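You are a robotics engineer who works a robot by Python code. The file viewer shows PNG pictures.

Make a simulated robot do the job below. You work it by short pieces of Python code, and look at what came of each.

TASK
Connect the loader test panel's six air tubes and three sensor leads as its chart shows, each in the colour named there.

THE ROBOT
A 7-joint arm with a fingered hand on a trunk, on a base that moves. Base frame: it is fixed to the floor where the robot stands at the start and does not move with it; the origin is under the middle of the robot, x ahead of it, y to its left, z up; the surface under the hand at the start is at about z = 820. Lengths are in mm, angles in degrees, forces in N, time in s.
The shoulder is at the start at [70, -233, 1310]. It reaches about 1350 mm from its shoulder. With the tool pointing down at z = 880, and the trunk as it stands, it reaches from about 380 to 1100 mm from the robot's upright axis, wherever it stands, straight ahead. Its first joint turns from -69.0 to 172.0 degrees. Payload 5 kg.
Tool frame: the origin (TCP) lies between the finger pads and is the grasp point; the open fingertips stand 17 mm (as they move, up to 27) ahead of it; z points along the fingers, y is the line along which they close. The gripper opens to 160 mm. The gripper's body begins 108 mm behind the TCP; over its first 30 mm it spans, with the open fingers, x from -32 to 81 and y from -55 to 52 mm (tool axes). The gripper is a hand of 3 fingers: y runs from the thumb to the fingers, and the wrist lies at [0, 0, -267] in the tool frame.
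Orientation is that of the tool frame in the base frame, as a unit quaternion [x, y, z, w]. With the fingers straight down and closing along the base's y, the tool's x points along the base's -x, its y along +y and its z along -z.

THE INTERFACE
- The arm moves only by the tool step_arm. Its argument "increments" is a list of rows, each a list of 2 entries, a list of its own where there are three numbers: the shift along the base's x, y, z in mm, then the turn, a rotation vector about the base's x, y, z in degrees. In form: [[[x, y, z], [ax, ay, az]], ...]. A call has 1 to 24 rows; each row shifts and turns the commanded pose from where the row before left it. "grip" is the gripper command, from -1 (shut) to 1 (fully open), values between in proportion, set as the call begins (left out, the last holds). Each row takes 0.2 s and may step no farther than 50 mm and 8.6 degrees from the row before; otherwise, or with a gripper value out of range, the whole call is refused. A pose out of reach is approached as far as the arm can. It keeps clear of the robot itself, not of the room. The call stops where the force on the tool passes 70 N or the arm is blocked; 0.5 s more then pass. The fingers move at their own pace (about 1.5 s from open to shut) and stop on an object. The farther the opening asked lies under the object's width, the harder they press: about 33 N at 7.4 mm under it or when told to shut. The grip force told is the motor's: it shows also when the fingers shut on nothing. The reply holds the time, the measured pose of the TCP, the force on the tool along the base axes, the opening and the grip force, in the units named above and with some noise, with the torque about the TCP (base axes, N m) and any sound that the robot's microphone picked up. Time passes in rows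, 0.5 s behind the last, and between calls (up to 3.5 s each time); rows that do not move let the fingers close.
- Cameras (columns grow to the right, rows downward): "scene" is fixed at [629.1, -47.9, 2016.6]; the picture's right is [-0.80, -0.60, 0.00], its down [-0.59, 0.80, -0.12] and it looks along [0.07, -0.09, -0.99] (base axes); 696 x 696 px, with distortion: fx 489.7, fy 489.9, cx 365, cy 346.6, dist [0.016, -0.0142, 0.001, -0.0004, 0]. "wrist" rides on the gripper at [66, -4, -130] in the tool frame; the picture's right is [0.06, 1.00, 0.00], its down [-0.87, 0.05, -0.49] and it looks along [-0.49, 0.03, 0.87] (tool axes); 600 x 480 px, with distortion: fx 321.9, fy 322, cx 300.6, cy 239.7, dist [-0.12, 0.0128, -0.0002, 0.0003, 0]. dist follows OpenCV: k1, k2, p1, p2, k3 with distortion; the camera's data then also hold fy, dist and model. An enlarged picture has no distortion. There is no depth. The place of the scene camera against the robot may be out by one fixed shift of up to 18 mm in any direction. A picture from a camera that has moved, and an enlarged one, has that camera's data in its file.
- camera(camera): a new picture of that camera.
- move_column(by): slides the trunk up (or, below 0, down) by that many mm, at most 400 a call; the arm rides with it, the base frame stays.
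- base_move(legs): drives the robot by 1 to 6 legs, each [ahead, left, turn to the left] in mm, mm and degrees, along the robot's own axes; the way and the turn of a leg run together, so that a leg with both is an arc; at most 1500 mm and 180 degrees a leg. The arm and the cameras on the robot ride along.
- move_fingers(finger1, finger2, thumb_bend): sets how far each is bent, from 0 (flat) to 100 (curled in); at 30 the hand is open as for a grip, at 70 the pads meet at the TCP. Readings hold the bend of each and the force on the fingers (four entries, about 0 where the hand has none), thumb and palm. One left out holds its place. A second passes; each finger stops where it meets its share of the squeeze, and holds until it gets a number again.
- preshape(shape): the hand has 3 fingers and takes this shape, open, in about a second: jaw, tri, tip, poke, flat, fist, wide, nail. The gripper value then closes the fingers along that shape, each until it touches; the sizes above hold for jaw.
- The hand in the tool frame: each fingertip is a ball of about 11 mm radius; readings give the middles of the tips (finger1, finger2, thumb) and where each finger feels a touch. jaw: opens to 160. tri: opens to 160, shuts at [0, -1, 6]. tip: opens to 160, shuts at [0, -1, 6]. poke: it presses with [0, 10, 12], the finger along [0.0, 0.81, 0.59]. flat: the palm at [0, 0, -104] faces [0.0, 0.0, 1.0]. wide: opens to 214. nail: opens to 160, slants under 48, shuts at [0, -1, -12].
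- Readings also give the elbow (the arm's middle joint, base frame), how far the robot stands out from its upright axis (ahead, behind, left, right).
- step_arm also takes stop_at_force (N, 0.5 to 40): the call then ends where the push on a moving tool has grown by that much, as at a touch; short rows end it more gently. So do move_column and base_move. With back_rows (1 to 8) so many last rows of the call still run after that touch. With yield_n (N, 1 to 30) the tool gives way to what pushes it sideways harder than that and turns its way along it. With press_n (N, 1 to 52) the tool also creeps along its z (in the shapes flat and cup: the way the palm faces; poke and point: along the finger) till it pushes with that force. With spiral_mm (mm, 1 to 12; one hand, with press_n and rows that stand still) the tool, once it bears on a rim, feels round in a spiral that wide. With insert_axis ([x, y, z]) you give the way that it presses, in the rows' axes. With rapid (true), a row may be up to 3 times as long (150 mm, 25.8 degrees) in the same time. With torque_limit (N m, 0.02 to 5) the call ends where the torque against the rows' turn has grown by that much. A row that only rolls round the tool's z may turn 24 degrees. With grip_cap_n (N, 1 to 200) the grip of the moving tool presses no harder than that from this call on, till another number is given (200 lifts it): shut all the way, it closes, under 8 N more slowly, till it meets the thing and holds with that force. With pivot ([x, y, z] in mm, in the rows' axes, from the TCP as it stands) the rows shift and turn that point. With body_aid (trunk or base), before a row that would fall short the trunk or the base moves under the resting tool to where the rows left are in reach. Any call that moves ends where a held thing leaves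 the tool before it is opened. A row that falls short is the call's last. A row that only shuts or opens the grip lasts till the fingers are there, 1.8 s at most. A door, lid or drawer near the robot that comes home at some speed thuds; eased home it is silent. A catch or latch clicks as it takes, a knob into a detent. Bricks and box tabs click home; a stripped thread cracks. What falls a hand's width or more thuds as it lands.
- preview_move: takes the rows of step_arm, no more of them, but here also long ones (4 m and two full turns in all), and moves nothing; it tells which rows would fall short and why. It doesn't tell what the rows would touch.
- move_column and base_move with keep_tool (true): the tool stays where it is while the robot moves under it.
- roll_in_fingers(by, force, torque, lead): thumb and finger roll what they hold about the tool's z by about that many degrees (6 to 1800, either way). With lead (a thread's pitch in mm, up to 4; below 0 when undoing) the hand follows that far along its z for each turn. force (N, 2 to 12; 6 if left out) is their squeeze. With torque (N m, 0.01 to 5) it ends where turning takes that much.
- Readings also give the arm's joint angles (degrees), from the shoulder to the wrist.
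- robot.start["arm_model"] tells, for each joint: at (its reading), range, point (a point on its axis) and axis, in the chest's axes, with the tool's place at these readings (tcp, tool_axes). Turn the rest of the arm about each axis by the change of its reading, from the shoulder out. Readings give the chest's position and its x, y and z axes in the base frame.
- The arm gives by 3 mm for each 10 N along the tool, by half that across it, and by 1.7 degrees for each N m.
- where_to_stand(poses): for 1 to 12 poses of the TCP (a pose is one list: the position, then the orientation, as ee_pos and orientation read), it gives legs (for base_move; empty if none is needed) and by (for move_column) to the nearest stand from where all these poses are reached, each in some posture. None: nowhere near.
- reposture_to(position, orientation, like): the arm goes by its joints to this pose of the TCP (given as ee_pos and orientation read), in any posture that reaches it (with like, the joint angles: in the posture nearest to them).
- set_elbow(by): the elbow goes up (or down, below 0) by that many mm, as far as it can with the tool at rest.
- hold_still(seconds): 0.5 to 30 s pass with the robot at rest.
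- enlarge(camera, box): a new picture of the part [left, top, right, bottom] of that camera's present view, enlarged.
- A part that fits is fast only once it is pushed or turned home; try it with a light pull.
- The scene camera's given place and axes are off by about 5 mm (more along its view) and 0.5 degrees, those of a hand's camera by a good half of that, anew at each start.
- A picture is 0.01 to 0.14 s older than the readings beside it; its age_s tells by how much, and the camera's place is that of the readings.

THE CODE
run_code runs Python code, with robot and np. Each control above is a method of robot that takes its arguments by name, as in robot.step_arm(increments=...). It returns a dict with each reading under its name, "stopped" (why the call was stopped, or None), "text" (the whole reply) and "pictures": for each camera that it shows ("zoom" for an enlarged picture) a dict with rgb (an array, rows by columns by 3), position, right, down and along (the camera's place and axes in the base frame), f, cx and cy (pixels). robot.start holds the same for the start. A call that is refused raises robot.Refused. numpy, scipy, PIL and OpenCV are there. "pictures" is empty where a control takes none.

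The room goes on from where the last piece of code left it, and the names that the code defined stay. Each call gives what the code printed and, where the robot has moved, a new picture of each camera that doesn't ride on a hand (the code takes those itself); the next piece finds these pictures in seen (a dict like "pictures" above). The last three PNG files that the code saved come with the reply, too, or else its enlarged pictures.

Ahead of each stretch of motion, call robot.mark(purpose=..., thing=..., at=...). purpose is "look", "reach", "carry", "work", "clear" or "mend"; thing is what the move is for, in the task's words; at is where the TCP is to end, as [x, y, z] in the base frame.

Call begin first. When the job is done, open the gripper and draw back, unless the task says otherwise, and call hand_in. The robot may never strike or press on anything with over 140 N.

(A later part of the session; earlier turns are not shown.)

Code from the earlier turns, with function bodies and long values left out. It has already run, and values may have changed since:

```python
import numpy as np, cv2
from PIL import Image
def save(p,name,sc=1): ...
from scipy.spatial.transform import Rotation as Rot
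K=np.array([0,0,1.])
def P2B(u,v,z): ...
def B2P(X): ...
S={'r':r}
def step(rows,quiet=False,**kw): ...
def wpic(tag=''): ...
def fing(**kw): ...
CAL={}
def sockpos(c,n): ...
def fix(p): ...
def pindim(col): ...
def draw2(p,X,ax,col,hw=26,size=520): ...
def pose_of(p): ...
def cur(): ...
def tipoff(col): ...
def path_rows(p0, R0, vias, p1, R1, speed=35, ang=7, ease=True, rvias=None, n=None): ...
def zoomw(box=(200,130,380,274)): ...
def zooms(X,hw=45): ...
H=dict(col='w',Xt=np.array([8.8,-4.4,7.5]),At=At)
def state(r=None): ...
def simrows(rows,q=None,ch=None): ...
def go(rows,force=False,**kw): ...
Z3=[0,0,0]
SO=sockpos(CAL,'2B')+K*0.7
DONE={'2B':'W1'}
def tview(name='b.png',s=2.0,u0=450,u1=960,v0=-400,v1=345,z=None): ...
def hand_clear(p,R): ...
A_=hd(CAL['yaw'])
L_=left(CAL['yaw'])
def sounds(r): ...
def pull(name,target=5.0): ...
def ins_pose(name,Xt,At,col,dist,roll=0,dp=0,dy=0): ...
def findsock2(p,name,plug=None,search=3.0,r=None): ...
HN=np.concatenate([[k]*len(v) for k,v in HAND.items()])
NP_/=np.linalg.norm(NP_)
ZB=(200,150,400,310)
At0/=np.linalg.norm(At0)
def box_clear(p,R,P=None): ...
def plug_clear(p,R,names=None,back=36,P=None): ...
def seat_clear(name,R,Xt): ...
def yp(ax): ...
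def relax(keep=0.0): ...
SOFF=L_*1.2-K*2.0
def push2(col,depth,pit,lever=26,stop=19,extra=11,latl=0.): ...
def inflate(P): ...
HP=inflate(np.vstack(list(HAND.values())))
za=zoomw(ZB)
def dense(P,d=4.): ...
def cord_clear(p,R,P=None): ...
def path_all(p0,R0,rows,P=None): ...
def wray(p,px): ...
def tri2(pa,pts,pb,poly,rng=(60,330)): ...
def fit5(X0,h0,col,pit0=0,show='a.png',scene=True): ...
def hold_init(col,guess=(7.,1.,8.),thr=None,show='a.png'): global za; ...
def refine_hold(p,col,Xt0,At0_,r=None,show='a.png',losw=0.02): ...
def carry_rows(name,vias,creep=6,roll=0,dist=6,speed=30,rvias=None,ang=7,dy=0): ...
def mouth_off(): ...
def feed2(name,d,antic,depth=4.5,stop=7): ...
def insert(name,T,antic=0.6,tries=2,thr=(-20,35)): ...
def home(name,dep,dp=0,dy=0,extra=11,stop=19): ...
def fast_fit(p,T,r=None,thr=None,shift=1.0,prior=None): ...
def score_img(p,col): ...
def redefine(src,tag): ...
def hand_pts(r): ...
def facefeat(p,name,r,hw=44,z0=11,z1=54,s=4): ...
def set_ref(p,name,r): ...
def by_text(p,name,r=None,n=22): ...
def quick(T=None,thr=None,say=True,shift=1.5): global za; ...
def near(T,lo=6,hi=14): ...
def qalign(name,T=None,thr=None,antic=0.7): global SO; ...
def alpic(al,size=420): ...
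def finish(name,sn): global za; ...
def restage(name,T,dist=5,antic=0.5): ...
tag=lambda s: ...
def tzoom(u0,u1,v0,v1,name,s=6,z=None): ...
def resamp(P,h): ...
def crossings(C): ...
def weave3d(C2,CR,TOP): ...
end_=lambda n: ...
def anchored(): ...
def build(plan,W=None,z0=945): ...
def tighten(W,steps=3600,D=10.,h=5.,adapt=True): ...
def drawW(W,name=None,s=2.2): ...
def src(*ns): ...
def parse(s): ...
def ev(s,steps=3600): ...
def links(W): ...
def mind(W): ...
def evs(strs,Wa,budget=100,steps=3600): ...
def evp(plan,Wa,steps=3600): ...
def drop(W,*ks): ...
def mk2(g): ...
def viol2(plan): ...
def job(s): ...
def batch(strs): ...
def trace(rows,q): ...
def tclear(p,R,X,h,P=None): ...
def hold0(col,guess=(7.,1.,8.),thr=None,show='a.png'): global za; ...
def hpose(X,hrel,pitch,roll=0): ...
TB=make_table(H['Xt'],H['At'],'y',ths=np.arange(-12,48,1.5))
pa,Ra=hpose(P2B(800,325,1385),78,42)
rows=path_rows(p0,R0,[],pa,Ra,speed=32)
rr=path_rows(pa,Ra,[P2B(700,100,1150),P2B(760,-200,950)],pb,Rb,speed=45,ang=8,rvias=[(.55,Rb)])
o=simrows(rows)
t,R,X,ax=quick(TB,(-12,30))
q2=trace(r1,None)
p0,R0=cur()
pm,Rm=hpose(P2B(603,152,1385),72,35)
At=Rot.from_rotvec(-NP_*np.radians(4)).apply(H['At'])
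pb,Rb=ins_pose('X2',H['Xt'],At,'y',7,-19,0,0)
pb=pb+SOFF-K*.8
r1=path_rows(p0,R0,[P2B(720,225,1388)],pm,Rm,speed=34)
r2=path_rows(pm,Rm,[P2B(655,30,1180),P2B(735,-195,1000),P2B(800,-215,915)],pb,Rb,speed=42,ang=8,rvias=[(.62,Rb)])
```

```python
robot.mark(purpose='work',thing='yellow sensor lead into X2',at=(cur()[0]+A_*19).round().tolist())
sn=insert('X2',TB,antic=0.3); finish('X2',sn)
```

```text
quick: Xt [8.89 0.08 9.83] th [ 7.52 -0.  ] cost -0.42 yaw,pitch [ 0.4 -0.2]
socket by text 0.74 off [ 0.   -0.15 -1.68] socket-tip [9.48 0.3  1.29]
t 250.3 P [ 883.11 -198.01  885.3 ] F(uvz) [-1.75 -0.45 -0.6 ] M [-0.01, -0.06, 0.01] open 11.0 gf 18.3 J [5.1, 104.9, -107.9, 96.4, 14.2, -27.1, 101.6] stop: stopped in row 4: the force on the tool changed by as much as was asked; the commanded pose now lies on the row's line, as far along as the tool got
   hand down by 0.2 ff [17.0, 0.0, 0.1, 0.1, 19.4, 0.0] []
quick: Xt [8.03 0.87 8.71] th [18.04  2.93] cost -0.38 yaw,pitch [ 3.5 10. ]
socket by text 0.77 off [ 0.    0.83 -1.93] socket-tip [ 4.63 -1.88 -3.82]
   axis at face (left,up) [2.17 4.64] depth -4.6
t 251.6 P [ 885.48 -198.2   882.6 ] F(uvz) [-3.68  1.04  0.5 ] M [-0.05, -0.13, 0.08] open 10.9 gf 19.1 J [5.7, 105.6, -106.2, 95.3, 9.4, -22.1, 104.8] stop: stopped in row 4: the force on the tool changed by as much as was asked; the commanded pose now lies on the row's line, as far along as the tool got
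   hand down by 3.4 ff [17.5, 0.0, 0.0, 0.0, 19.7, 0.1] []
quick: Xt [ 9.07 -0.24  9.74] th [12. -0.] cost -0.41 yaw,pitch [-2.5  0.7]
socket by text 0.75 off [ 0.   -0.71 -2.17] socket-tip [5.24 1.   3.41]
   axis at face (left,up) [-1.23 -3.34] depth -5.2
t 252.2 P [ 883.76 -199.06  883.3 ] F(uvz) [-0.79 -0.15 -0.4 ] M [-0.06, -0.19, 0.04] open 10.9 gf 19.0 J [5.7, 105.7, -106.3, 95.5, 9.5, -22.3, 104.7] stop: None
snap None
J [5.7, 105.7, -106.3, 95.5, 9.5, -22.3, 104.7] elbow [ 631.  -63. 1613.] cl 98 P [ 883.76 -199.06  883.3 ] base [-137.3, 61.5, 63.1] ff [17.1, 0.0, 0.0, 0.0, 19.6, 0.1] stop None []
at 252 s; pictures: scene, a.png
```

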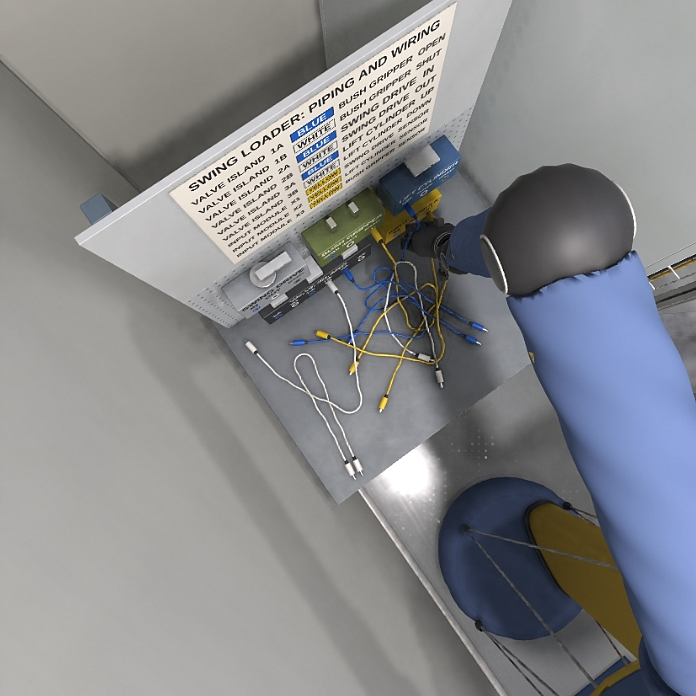

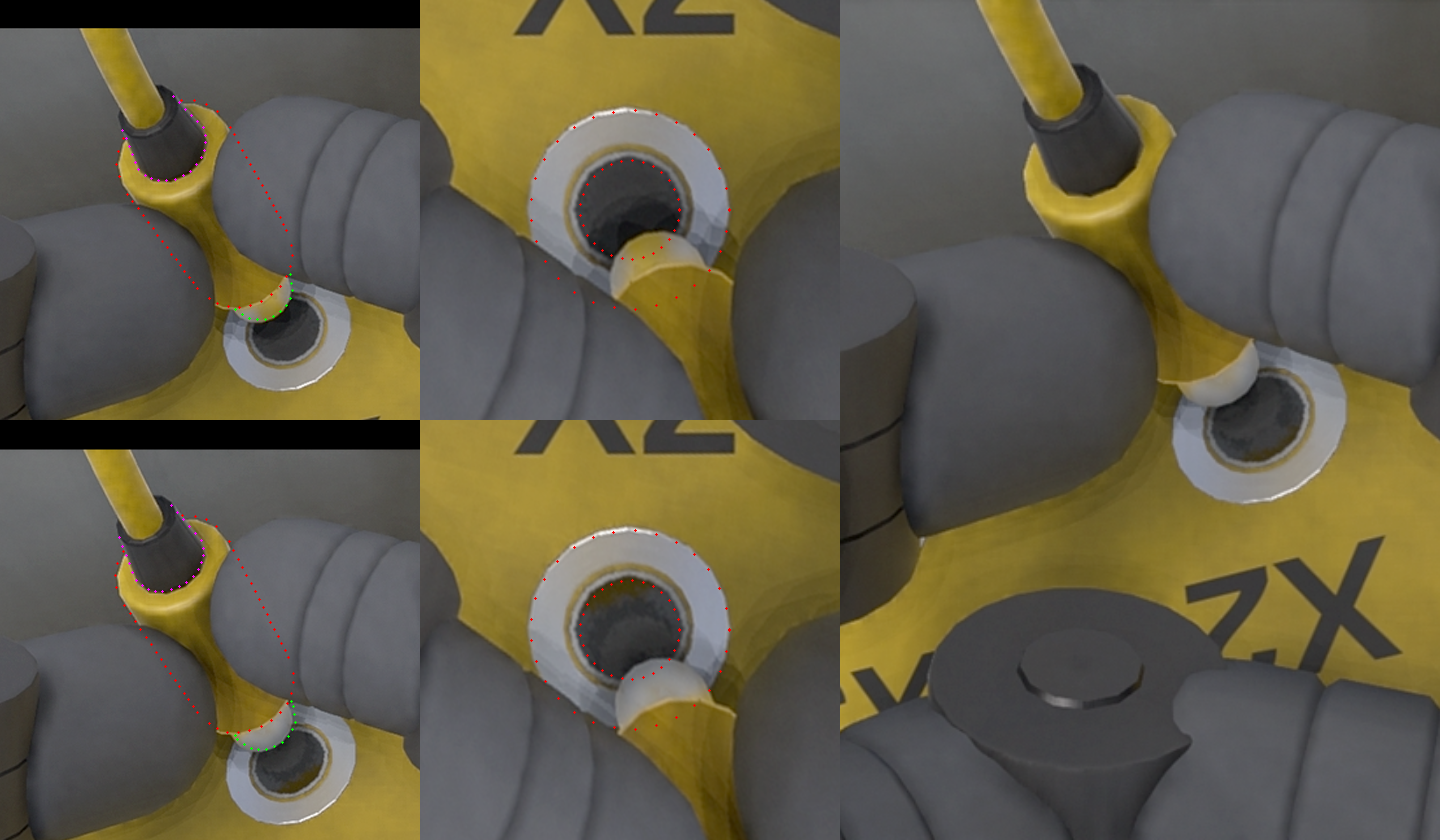

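```python
t,R=cur(); print(plug_clear(t,R,P=HP),box_clear(t,R,HP),cord_clear(t,R,HP)); save(zooms(P2B(870,-180,990),40),'b.png',1.3); p=wpic('x2pre'); save(p,'c.png',1.6)
X,ax=refine_hold(zoomw(ZB),'y',H['Xt'],H['At']); print(H['Xt'],H['At'],S['r'].get('touch'))
```

```text
{'X3': (12.2, 'thtip'), 'UP': (19.0, 'palm')} (8.5, 'f2m') {'X3': (12, 'thd'), 'UP': (1, 'f1p')}
hold [ 8.36 -0.24 11.33] [-0.78  0.37  0.51] cost -0.417 x [-0.1  0.1  1.8 -0.8  0. ] | pinch behind centre 4.4 off axis 8.3 yaw,pitch [-3.3  0.7]
[ 8.36 -0.24 11.33] [-0.78  0.37  0.51] [[10.8, 4.0, 11.0], None, [7.5, -8.2, 13.1]]
at 252 s; pictures: b.png, c.png, a.png
```

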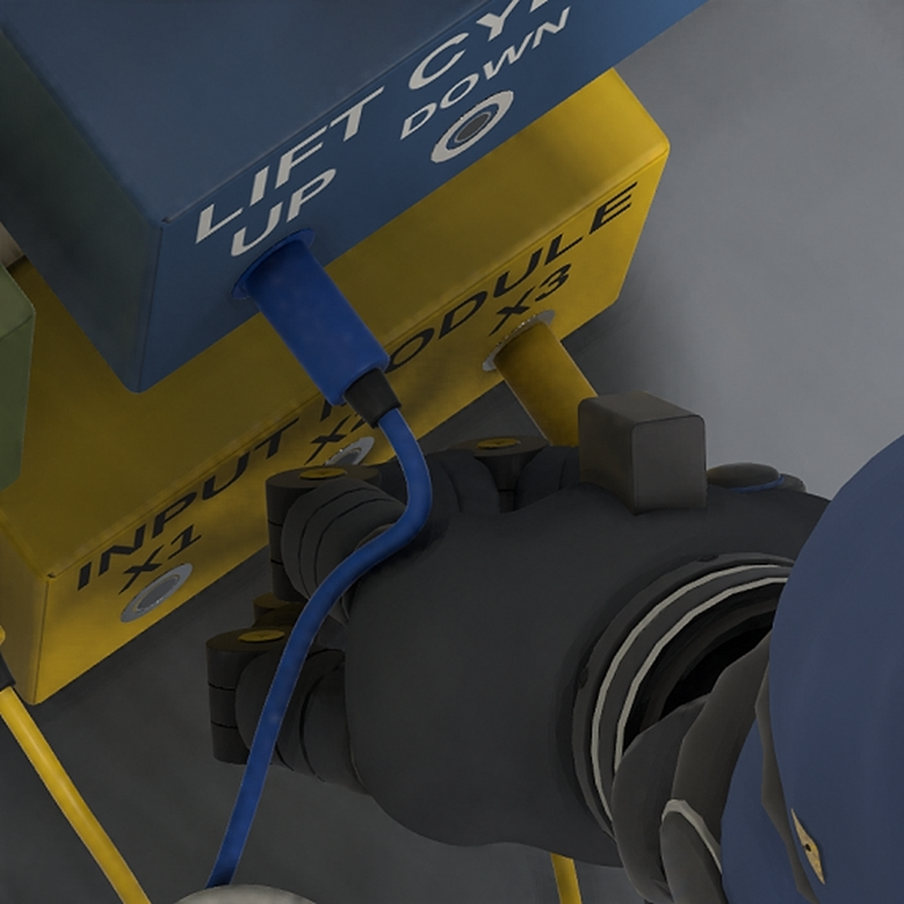

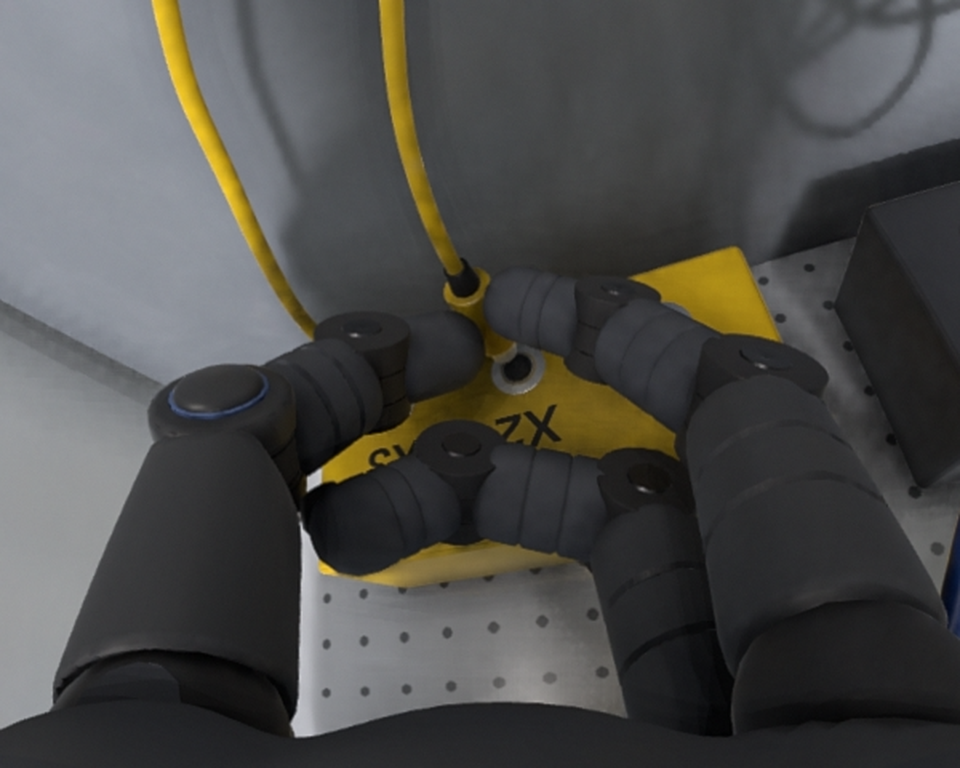

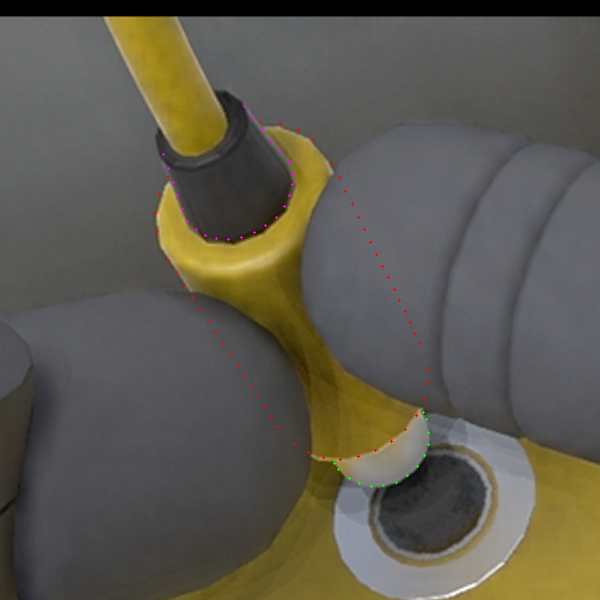

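```python
for roll in (-5,-12,-19,-25,-30,-35,-40):
    for dp in (0,4):
        pb,Rb=ins_pose('X2',H['Xt'],H['At'],'y',-10,roll,dp,0); Q=B2P(pb+Rb.apply(HP)); m=HN=='palm'
        print(roll,dp,'box',box_clear(pb,Rb,HP),plug_clear(pb,Rb,P=HP),'link',plug_clear(pb,Rb,P=HP,back=54).get('UP'),'open box',box_clear(pb-A_*4,Rb),round(hand_clear(pb,Rb)['tab']))
```

```text
-5 0 box (4.5, 'f2d') {'X3': (2.0, 'thmid'), 'UP': (16.2, 'palm')} link (11.1, 'palm') open box (3.6, 'f1d') 51
-5 4 box (7.9, 'f2d') {'X3': (-1.1, 'thd'), 'UP': (20.0, 'palm')} link (14.9, 'palm') open box (5.7, 'f1d') 48
-12 0 box (4.6, 'f2d') {'X3': (7.0, 'thmid'), 'UP': (1.2, 'palm')} link (1.2, 'palm') open box (3.6, 'f1d') 50
-12 4 box (8.1, 'f2d') {'X3': (4.2, 'thmid'), 'UP': (6.3, 'palm')} link (3.5, 'palm') open box (5.4, 'f1d') 47
-19 0 box (4.4, 'f2m') {'X3': (11.2, 'thtip'), 'UP': (11.3, 'palm')} link (11.3, 'palm') open box (3.6, 'f1d') 48
-19 4 box (7.1, 'f2m') {'X3': (9.4, 'thtip'), 'UP': (14.4, 'palm')} link (12.7, 'palm') open box (5.1, 'f1d') 46
-25 0 box (3.2, 'f2p') {'X3': (15.0, 'thtip'), 'UP': (13.7, 'palm')} link (1.0, 'palm') open box (3.6, 'f1d') 47
-25 4 box (4.2, 'f2m') {'X3': (13.1, 'thtip'), 'UP': (19.6, 'lug')} link (9.5, 'palm') open box (4.8, 'f1d') 45
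-30 0 box (1.7, 'f2m') {'X3': (17.7, 'thtip'), 'UP': (3.5, 'lug')} link (-3.0, 'lug') open box (1.7, 'f2m') 46
-30 4 box (1.2, 'f2m') {'X3': (16.1, 'thtip'), 'UP': (12.9, 'lug')} link (-1.1, 'lug') open box (2.2, 'f2m') 44
-35 0 box (0.0, 'f2m') {'X3': (20.4, 'thtip'), 'UP': (5.2, 'lug')} link (-2.0, 'lug') open box (0.0, 'f2m') 45
-35 4 box (0.0, 'f2m') {'X3': (18.8, 'thtip'), 'UP': (15.2, 'lug')} link (1.9, 'lug') open box (0.9, 'f2m') 43
-40 0 box (0.0, 'f2m') {'X3': (23.1, 'thtip'), 'GS': (16.8, 'palm'), 'UP': (10.0, 'lug')} link (6.1, 'lug') open box (0.0, 'f2m') 44
-40 4 box (0.0, 'f2m') {'X3': (21.5, 'thtip'), 'UP': (19.7, 'lug')} link (9.3, 'lug') open box (0.6, 'f2m') 42
at 252 s; pictures: none, as the robot has not moved
```

```python
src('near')
def aim(name,pitch=0,dist=5,dz=0,say=True):
    # turn about the pin tip to the wanted pitch / zero yaw and put the tip dist before the mouth
    t,R=pose_of(za); X,ax=H['X'],H['ax']; yaw,pit=yp(ax); tip=X+ax*tipoff(H['col']); d=SO-A_*dist+K*dz-tip; rv=L_*(pit-pitch)-K*yaw; n=max(2,int(np.ceil(np.linalg.norm(rv)/6.5)))
    if say: print('aim',np.round([d@A_,d@L_,d[2]],1),'turn',np.round([pitch-pit,-yaw],1))
    return step([[(d/n).tolist(),(rv/n).tolist()]]*n,pivot=(tip-t).tolist())
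def slow_align(name,losw=.05):
    global za,SO
    za=zoomw(ZB); X,ax=refine_hold(za,H['col'],H['Xt'],H['At'],show=None,losw=losw); s=sockpos(CAL,name); Xs,c=by_text(za,name); src_='text'
    if c<.55: Xs,c,im=findsock2(za,name,(X,ax,H['col']),3.75); src_='ring'
    SO=Xs; d=SO-(X+ax*tipoff(H['col'])); print('socket by',src_,round(c,2),'off',B2P(SO-s),'socket-tip',np.round([d@A_,d@L_,d[2]],2)); S['al']=(za,X,ax,SO,name); return d
H['Xt']=np.array([8.75,-.24,10.45]); d=slow_align('X2',.15)
r=aim('X2',pitch=5,dist=5.5); d=slow_align('X2',.15); Image.fromarray(alpic(S['al'],600)).save('a.png'); save(zooms(P2B(870,-180,990),40),'b.png')
```

```text
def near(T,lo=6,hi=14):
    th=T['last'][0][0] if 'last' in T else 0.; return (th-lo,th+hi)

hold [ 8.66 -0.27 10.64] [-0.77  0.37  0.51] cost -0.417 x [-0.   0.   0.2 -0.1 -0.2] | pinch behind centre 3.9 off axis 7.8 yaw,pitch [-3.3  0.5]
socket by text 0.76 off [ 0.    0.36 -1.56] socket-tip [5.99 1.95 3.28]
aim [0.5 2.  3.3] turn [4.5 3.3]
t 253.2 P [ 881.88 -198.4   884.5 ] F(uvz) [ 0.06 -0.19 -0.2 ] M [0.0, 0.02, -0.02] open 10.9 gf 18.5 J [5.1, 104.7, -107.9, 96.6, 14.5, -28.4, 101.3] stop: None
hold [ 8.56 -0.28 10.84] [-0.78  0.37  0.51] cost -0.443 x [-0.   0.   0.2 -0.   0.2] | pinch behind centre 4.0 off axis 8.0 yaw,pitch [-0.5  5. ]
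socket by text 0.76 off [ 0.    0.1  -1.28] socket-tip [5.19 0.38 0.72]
at 253 s; pictures: scene, a.png, b.png
```

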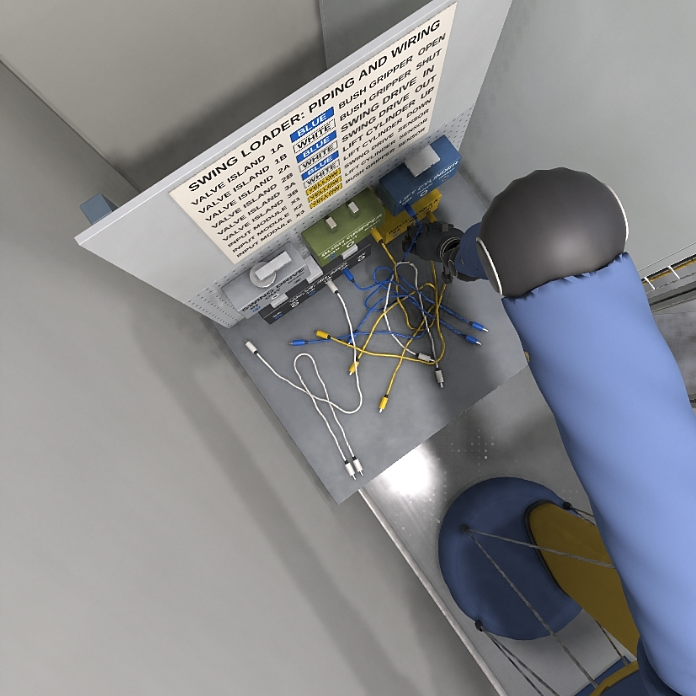

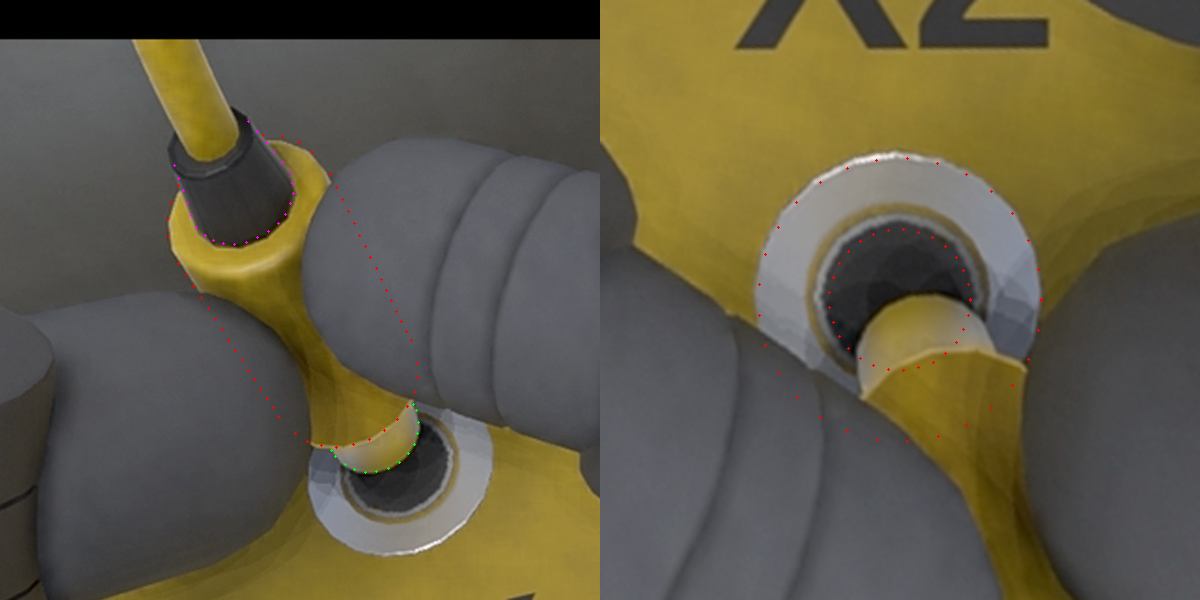

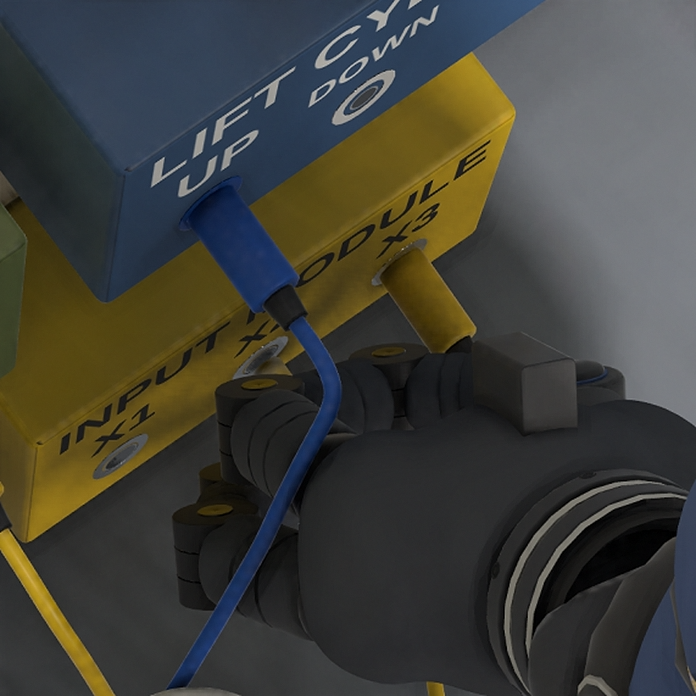

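```python
def feed3(name,d,depth=4.5,stop=8,antic=0.2):
    t0=pose_of(za)[0]; al=d@A_; lat=d-A_*al-K*antic; first=al-2.4
    rows=[[(lat*.7+A_*max(first,0)*.6).tolist(),Z3],[(lat*.3+A_*max(first,0)*.4).tolist(),Z3]]; rem=min(al,2.4)+depth; n=int(np.ceil(rem/1.6)); rows+=[[(A_*rem/n).tolist(),Z3]]*n
    r=step(rows,stop_at_force=stop); mv=cur()[0]-t0; F=-np.array(r['contact_force'])@A_; dep=mv@A_-al
    print('   fed',np.round([mv@A_,mv@L_,mv[2]],1),'pin depth by hand',round(dep,1),'F',round(F,1),'ff',r['finger forces'],sounds(r)); return dep,F,r
def home2(name,dep,lift=0,extra=11,stop=20):
    t0=cur()[0]; rem=pindim(H['col'])[1]-dep+extra; n=int(np.ceil(rem/2.3)); rows=[[(A_*rem/n+(K*lift/3 if i<3 else 0)).tolist(),Z3] for i in range(n)]
    r=step(rows,stop_at_force=stop); mv=cur()[0]-t0
    print('   pushed',np.round([mv@A_,mv@L_,mv[2]],1),sounds(r),'ff',r['finger forces'],r['fingertips'][0],r['fingertips'][2])
    sn=any('snap' in s or 'click' in s for s in sounds(r))
    if not sn: relax()
    return sn
S['al0']=S['al']; dep,F,r=feed3('X2',d); sn=None
if dep>2 and F<6: sn=home2('X2',dep,lift=2.0,stop=22)
else: relax(); slow_align('X2',.15)
finish('X2',sn)
```

```text
t 254.8 P [ 883.33 -196.68  883.6 ] F(uvz) [-0.98 -0.21 -0.1 ] M [0.03, -0.02, -0.02] open 10.9 gf 19.1 J [5.1, 104.7, -107.8, 96.5, 14.5, -28.2, 101.4] stop: stopped in row 5: the force on the tool changed by as much as was asked; the commanded pose now lies on the row's line, as far along as the tool got
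   fed [ 0.9  0.5 -0.8] pin depth by hand -4.3 F 1.0 ff [17.5, 0.0, 0.0, 0.0, 19.8, 0.0] []
hold [ 8.46 -0.36 11.01] [-0.79  0.37  0.49] cost -0.433 x [-0.1  0.   0.2 -0.1  1.1] | pinch behind centre 4.0 off axis 8.1 yaw,pitch [-0.6  6. ]
socket by text 0.73 off [ 0.   -0.05 -1.58] socket-tip [ 4.24 -0.08  0.91]
snap None
J [5.1, 104.7, -107.8, 96.5, 14.5, -28.2, 101.4] elbow [ 631.  -64. 1603.] cl 112 P [ 883.33 -196.68  883.6 ] base [-137.3, 61.5, 63.1] ff [17.5, 0.0, 0.0, 0.0, 19.8, 0.0] stop stopped in row 5: the force on the tool changed by as much as was asked; the commanded pose now lies on the row's line, as far along as the tool got []
at 255 s; pictures: scene, a.png
```

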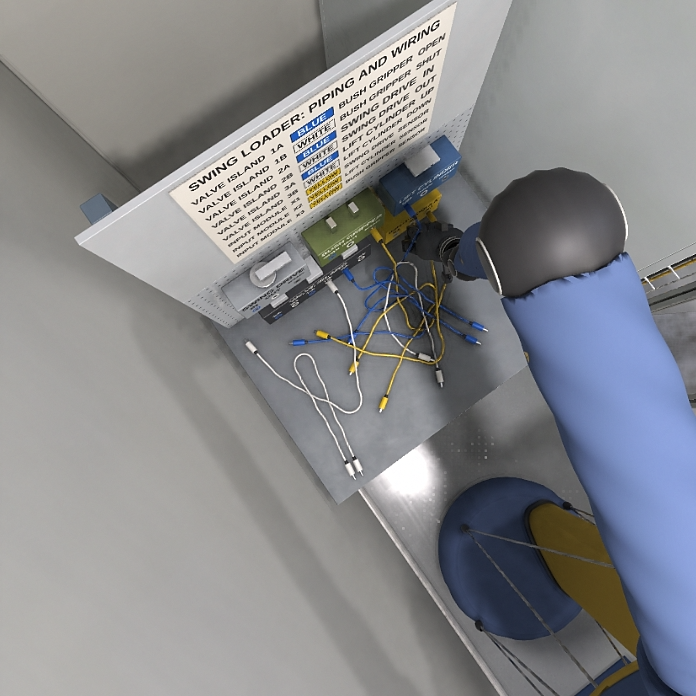

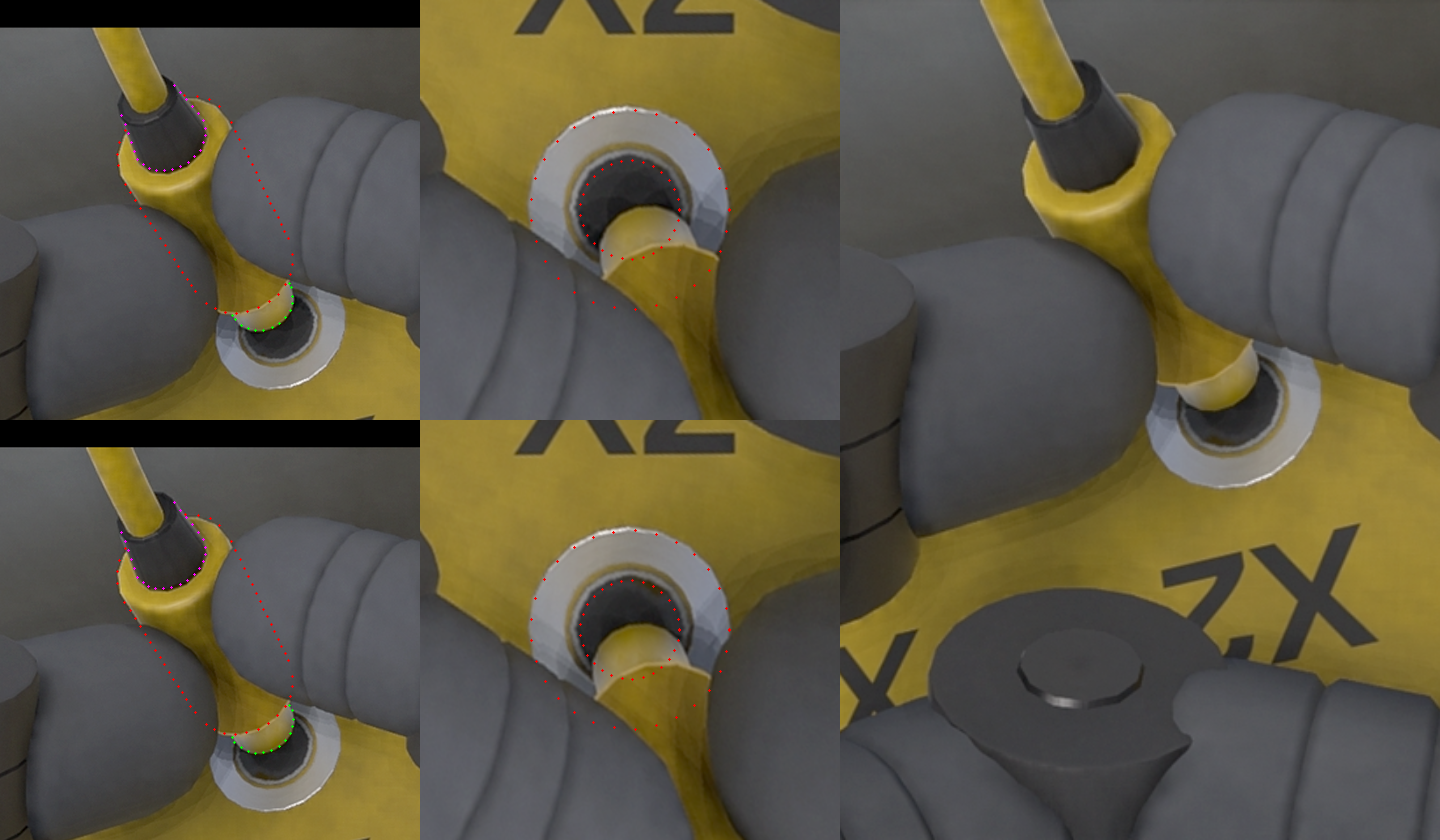

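```python
za=zoomw(ZB); t,R=pose_of(za); f=fix(za); X0=t+R.apply(H['Xt']); los=X0-f['position']; los/=np.linalg.norm(los); print('los',np.round([los@A_,los@L_,los[2]],2))
zs=fix(zooms(X0+A_*20,14)); ims=[]; Xt0,At0_=H['Xt'].copy(),H['At'].copy()
for s_ in (-2,0,2,4,6,8):
    X,ax=refine_hold(za,'y',Xt0+R.inv().apply(los)*s_,At0_,show=None,losw=3); d=SO-(X+ax*24); print('   ',s_,np.round([d@A_,d@L_,d[2]],1))
    if s_ in (0,4,6): ims.append(np.vstack([draw2(zs,X,ax,'y',hw=26,size=480),draw2(f,X,ax,'y',hw=24,size=480)]))
Image.fromarray(np.hstack(ims)).save('a.png'); H.update(Xt=Xt0,At=At0_)
```

```text
los [ 0.82 -0.21 -0.53]
hold [ 9.25 -0.45  9.2 ] [-0.78  0.37  0.5 ] cost -0.418 x [-0.  -0.1  0.  -0.1 -0.6] | pinch behind centre 2.5 off axis 7.0 yaw,pitch [-0.7  5.4]
    -2 [ 5.9 -0.4  0.2]
hold [ 8.46 -0.36 11.01] [-0.79  0.37  0.49] cost -0.431 x [-0. -0.  0.  0.  0.] | pinch behind centre 4.0 off axis 8.1 yaw,pitch [-0.5  6. ]
    0 [ 4.2 -0.1  0.9]
hold [ 7.69 -0.24 12.85] [-0.79  0.38  0.49] cost -0.446 x [0.1 0.  0.  0.3 0.6] | pinch behind centre 5.5 off axis 9.4 yaw,pitch [-0.3  6.5]
    2 [2.6 0.2 1.7]
hold [ 6.91 -0.15 14.68] [-0.79  0.38  0.48] cost -0.448 x [ 0.1  0.1 -0.   0.4  1.2] | pinch behind centre 6.9 off axis 10.7 yaw,pitch [-0.2  7.2]
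    4 [1.  0.5 2.5]
hold [ 6.1  -0.06 16.49] [-0.8   0.38  0.46] cost -0.445 x [ 0.1  0.2 -0.   0.6  2.1] | pinch behind centre 8.2 off axis 12.0 yaw,pitch [-0.  8.]
    6 [-0.7  0.9  3.1]
hold [ 5.3  -0.02 18.3 ] [-0.8   0.39  0.45] cost -0.436 x [ 0.1  0.2 -0.   1.   2.6] | pinch behind centre 9.6 off axis 13.4 yaw,pitch [0.4 8.6]
    8 [-2.3  1.1  3.9]
at 255 s; pictures: a.png
```

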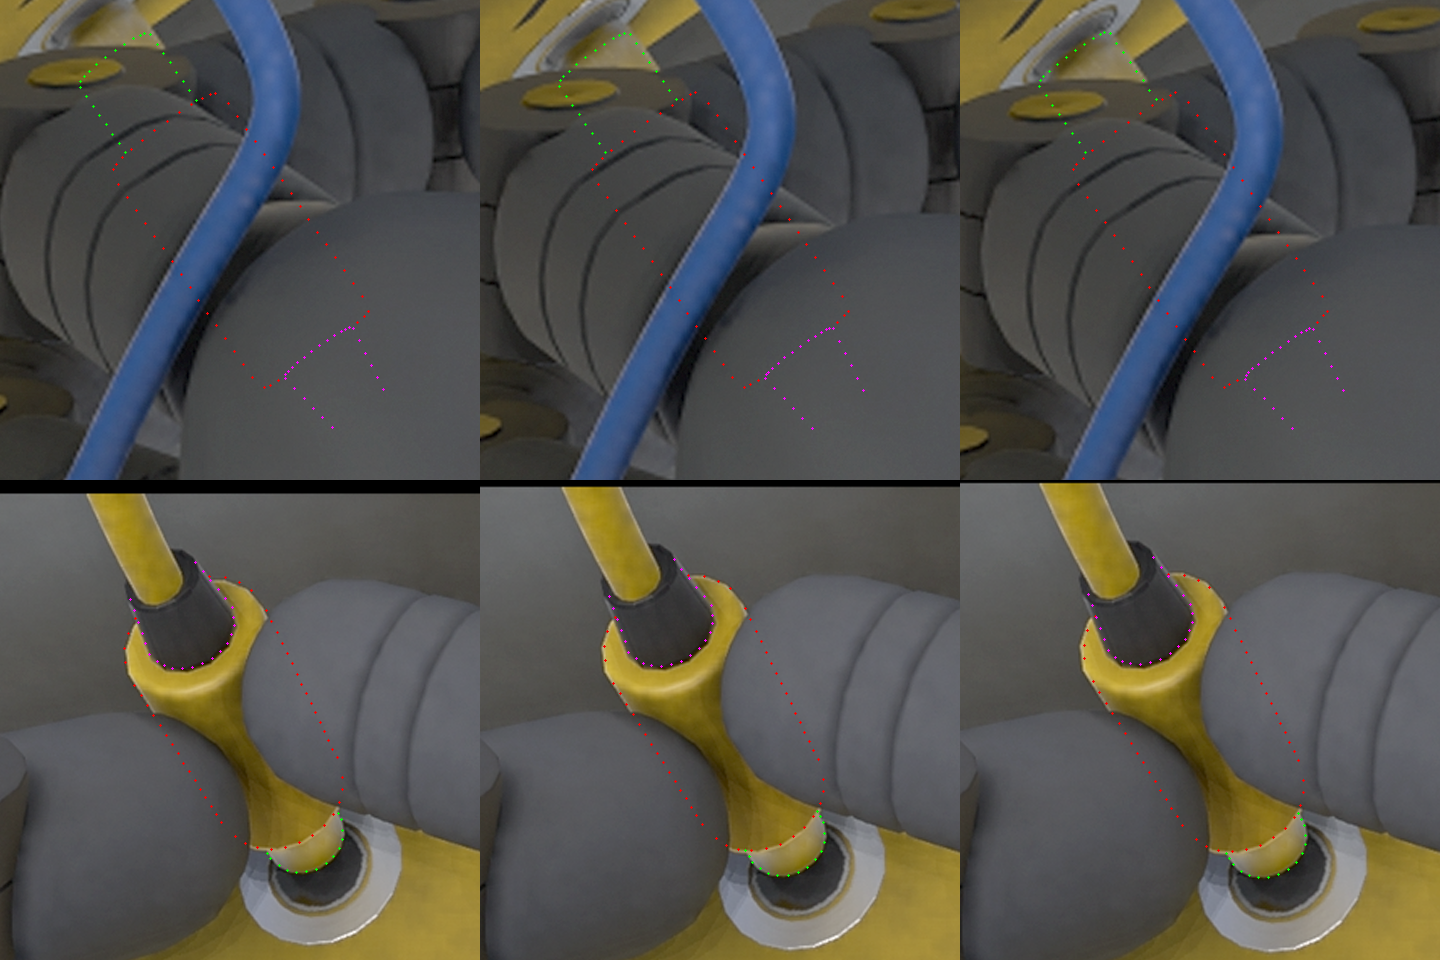

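```python
za=zoomw(ZB); X,ax=refine_hold(za,'y',Xt0+R.inv().apply(los)*4.8,At0_,show=None,losw=3)
r=aim('X2',pitch=5,dist=2.8); d=slow_align('X2',3); S['al0']=S['al']; sn=None
if np.linalg.norm(d-A_*(d@A_))<1.6:
    dep,F,r=feed3('X2',d,depth=5,antic=0.1)
    if dep>1.5 and F<6: sn=home2('X2',dep,lift=2.2,stop=21)
    else: relax(); slow_align('X2',3)
finish('X2',sn)
```

```text
hold [ 6.57 -0.11 15.39] [-0.8   0.38  0.47] cost -0.447 x [ 0.1  0.1 -0.   0.4  1.7] | pinch behind centre 7.4 off axis 11.2 yaw,pitch [-0.2  7.7]
aim [-2.5  0.7  2.6] turn [-2.7  0.2]
t 255.6 P [ 881.78 -196.44  887.7 ] F(uvz) [ 0.28 -0.54 -0.1 ] M [0.04, -0.03, 0.01] open 10.9 gf 18.1 J [4.9, 105.6, -107.4, 96.5, 13.8, -25.3, 101.1] stop: None
hold [ 6.6  -0.09 15.41] [-0.79  0.38  0.47] cost -0.517 x [ 0.  -0.   0.   0.2 -0.4] | pinch behind centre 7.5 off axis 11.2 yaw,pitch [0.3 5.2]
socket by text 0.73 off [ 0.   -0.16 -1.55] socket-tip [ 1.73 -0.44 -0.69]
t 257.6 P [ 887.53 -197.03  887.5 ] F(uvz) [-4.43  0.07 -1.6 ] M [-0.1, -0.06, 0.02] open 11.0 gf 18.8 J [4.9, 105.5, -107.4, 95.6, 13.8, -24.2, 101.2] stop: None
   fed [ 4.9 -0.2  0.7] pin depth by hand 3.2 F 4.4 ff [17.6, 0.0, 0.0, 0.0, 19.9, 0.0] []
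t 259.5 P [ 897.89 -195.65  888.9 ] F(uvz) [-23.07   3.32   2.1 ] M [-0.24, -0.08, 0.11] open 11.0 gf 23.9 J [5.0, 105.2, -106.9, 94.0, 13.0, -22.6, 101.5] stop: None
   pushed [ 9.3 -0.2  0.5] ['heard: snap'] ff [22.6, 0.0, 0.0, 0.0, 24.1, 0.1] [15.3, 7.7, 0.6] [-0.8, -11.6, 2.2]
snap True
pull 12 mm -> 3.0 N [] ff [19.1, 0.0, 0.0, 0.0, 20.9, 0.0] None
J [4.9, 105.5, -107.3, 94.9, 13.8, -24.0, 101.3] elbow [ 629.  -62. 1609.] cl 93 P [ 896.45 -196.74  890.8 ] base [-137.2, 61.4, 63.1] ff [19.1, 0.0, 0.0, 0.0, 20.9, 0.0] stop None []
at 261 s; pictures: scene, c.png, a.png
```

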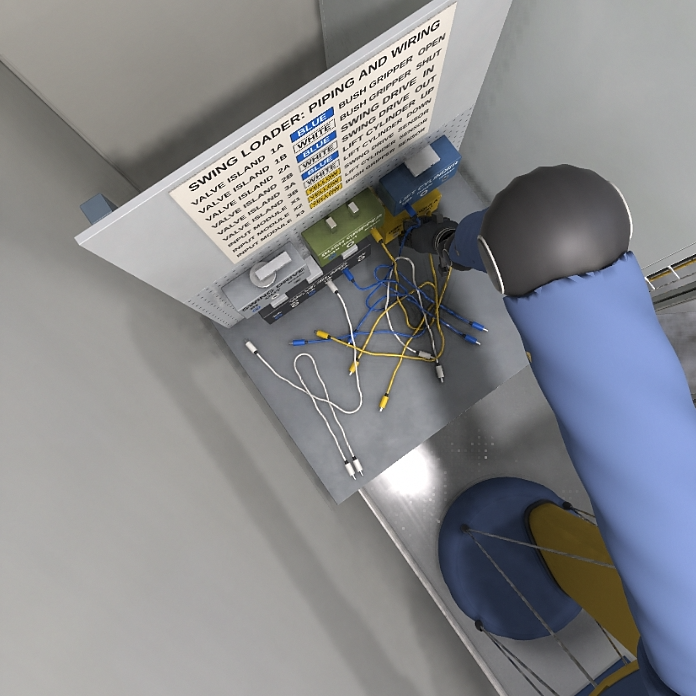

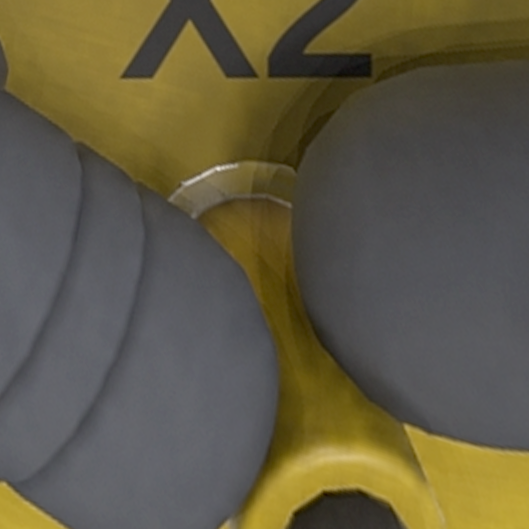

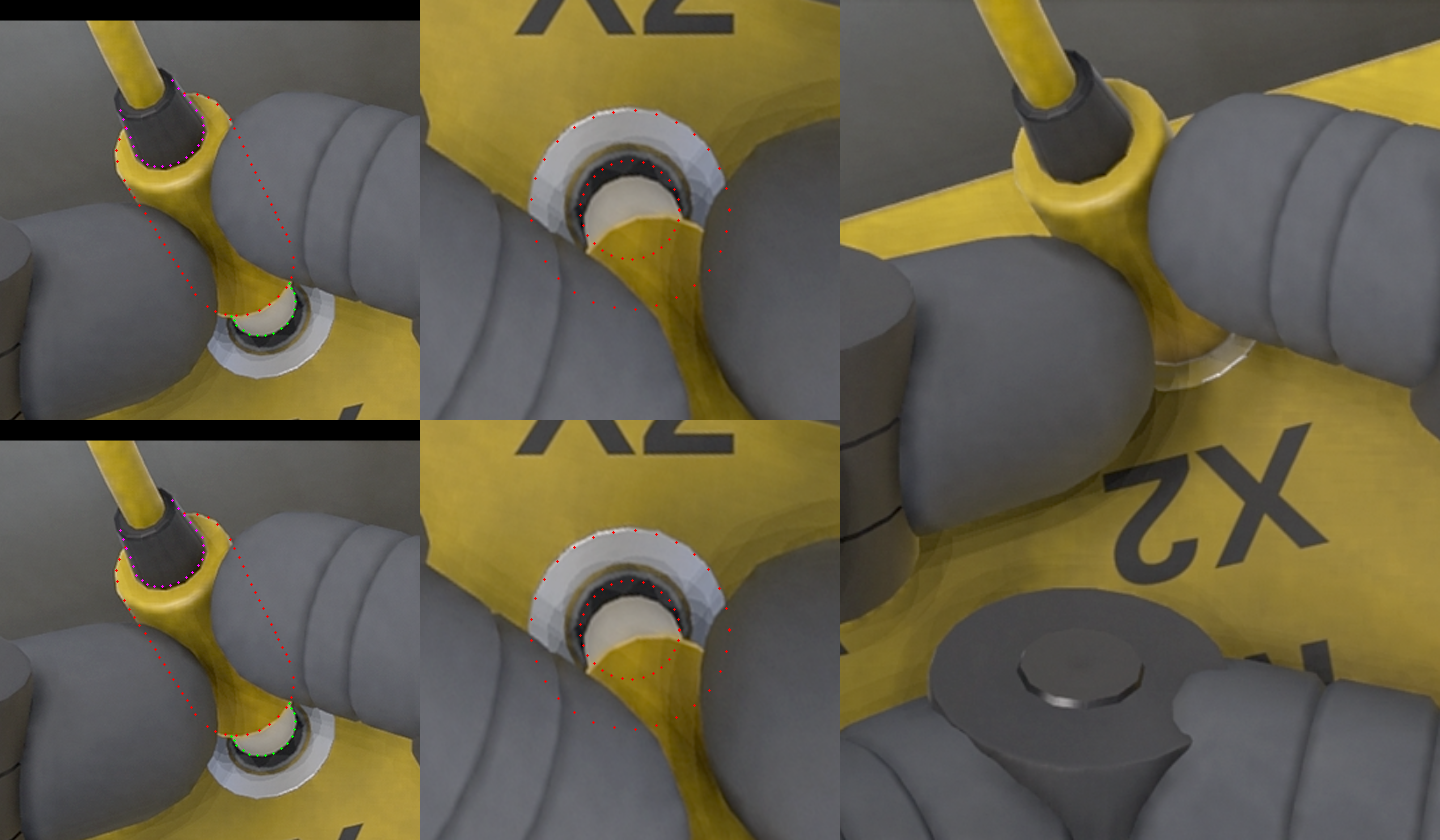

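```python
t,R=cur(); r=S['r']; ft=np.array(r['fingertips']); Xs=R.inv().apply(SO-A_*14-t); a=R.inv().apply(A_); dd=Xs-(ft[0]+ft[2])/2
print('seated Xt',Xs,'sep',np.linalg.norm(ft[0]-ft[2]),'behind',dd@a,'off',np.linalg.norm(dd-a*(dd@a)))
F=pull('X2',target=8.5)
if F>5:
    DONE['X2']='Y1'; robot.mark(purpose='clear',thing='yellow sensor lead at X2',at=cur()[0].round().tolist()); r=fing(finger1=65,thumb_bend=61)
tview('b.png'); a=tzoom(600,900,-200,220,'a.png',s=3.6)
```

```text
seated Xt [ 8.57 -2.55 14.25] sep 27.122131184698592 behind 4.9726606514927445 off 11.221504535152812
pull 2.5 mm -> 5.1 N [] ff [17.8, 0.0, 0.0, 0.0, 16.8, 0.0] None
t 263.3 bend [65.0, 100.0, 62.0] tips [[14.8, 21.3, 6.1], [-14.9, -25.5, -52.4], [-0.1, -21.0, -3.0]] ff [0.0, 0.1, 0.1, 0.0, 0.1, 0.0] gf 0.1 F(uvz) [-0.6  -0.09 -0.9 ] stop None
at 263 s; pictures: scene, c.png, b.png, a.png
```

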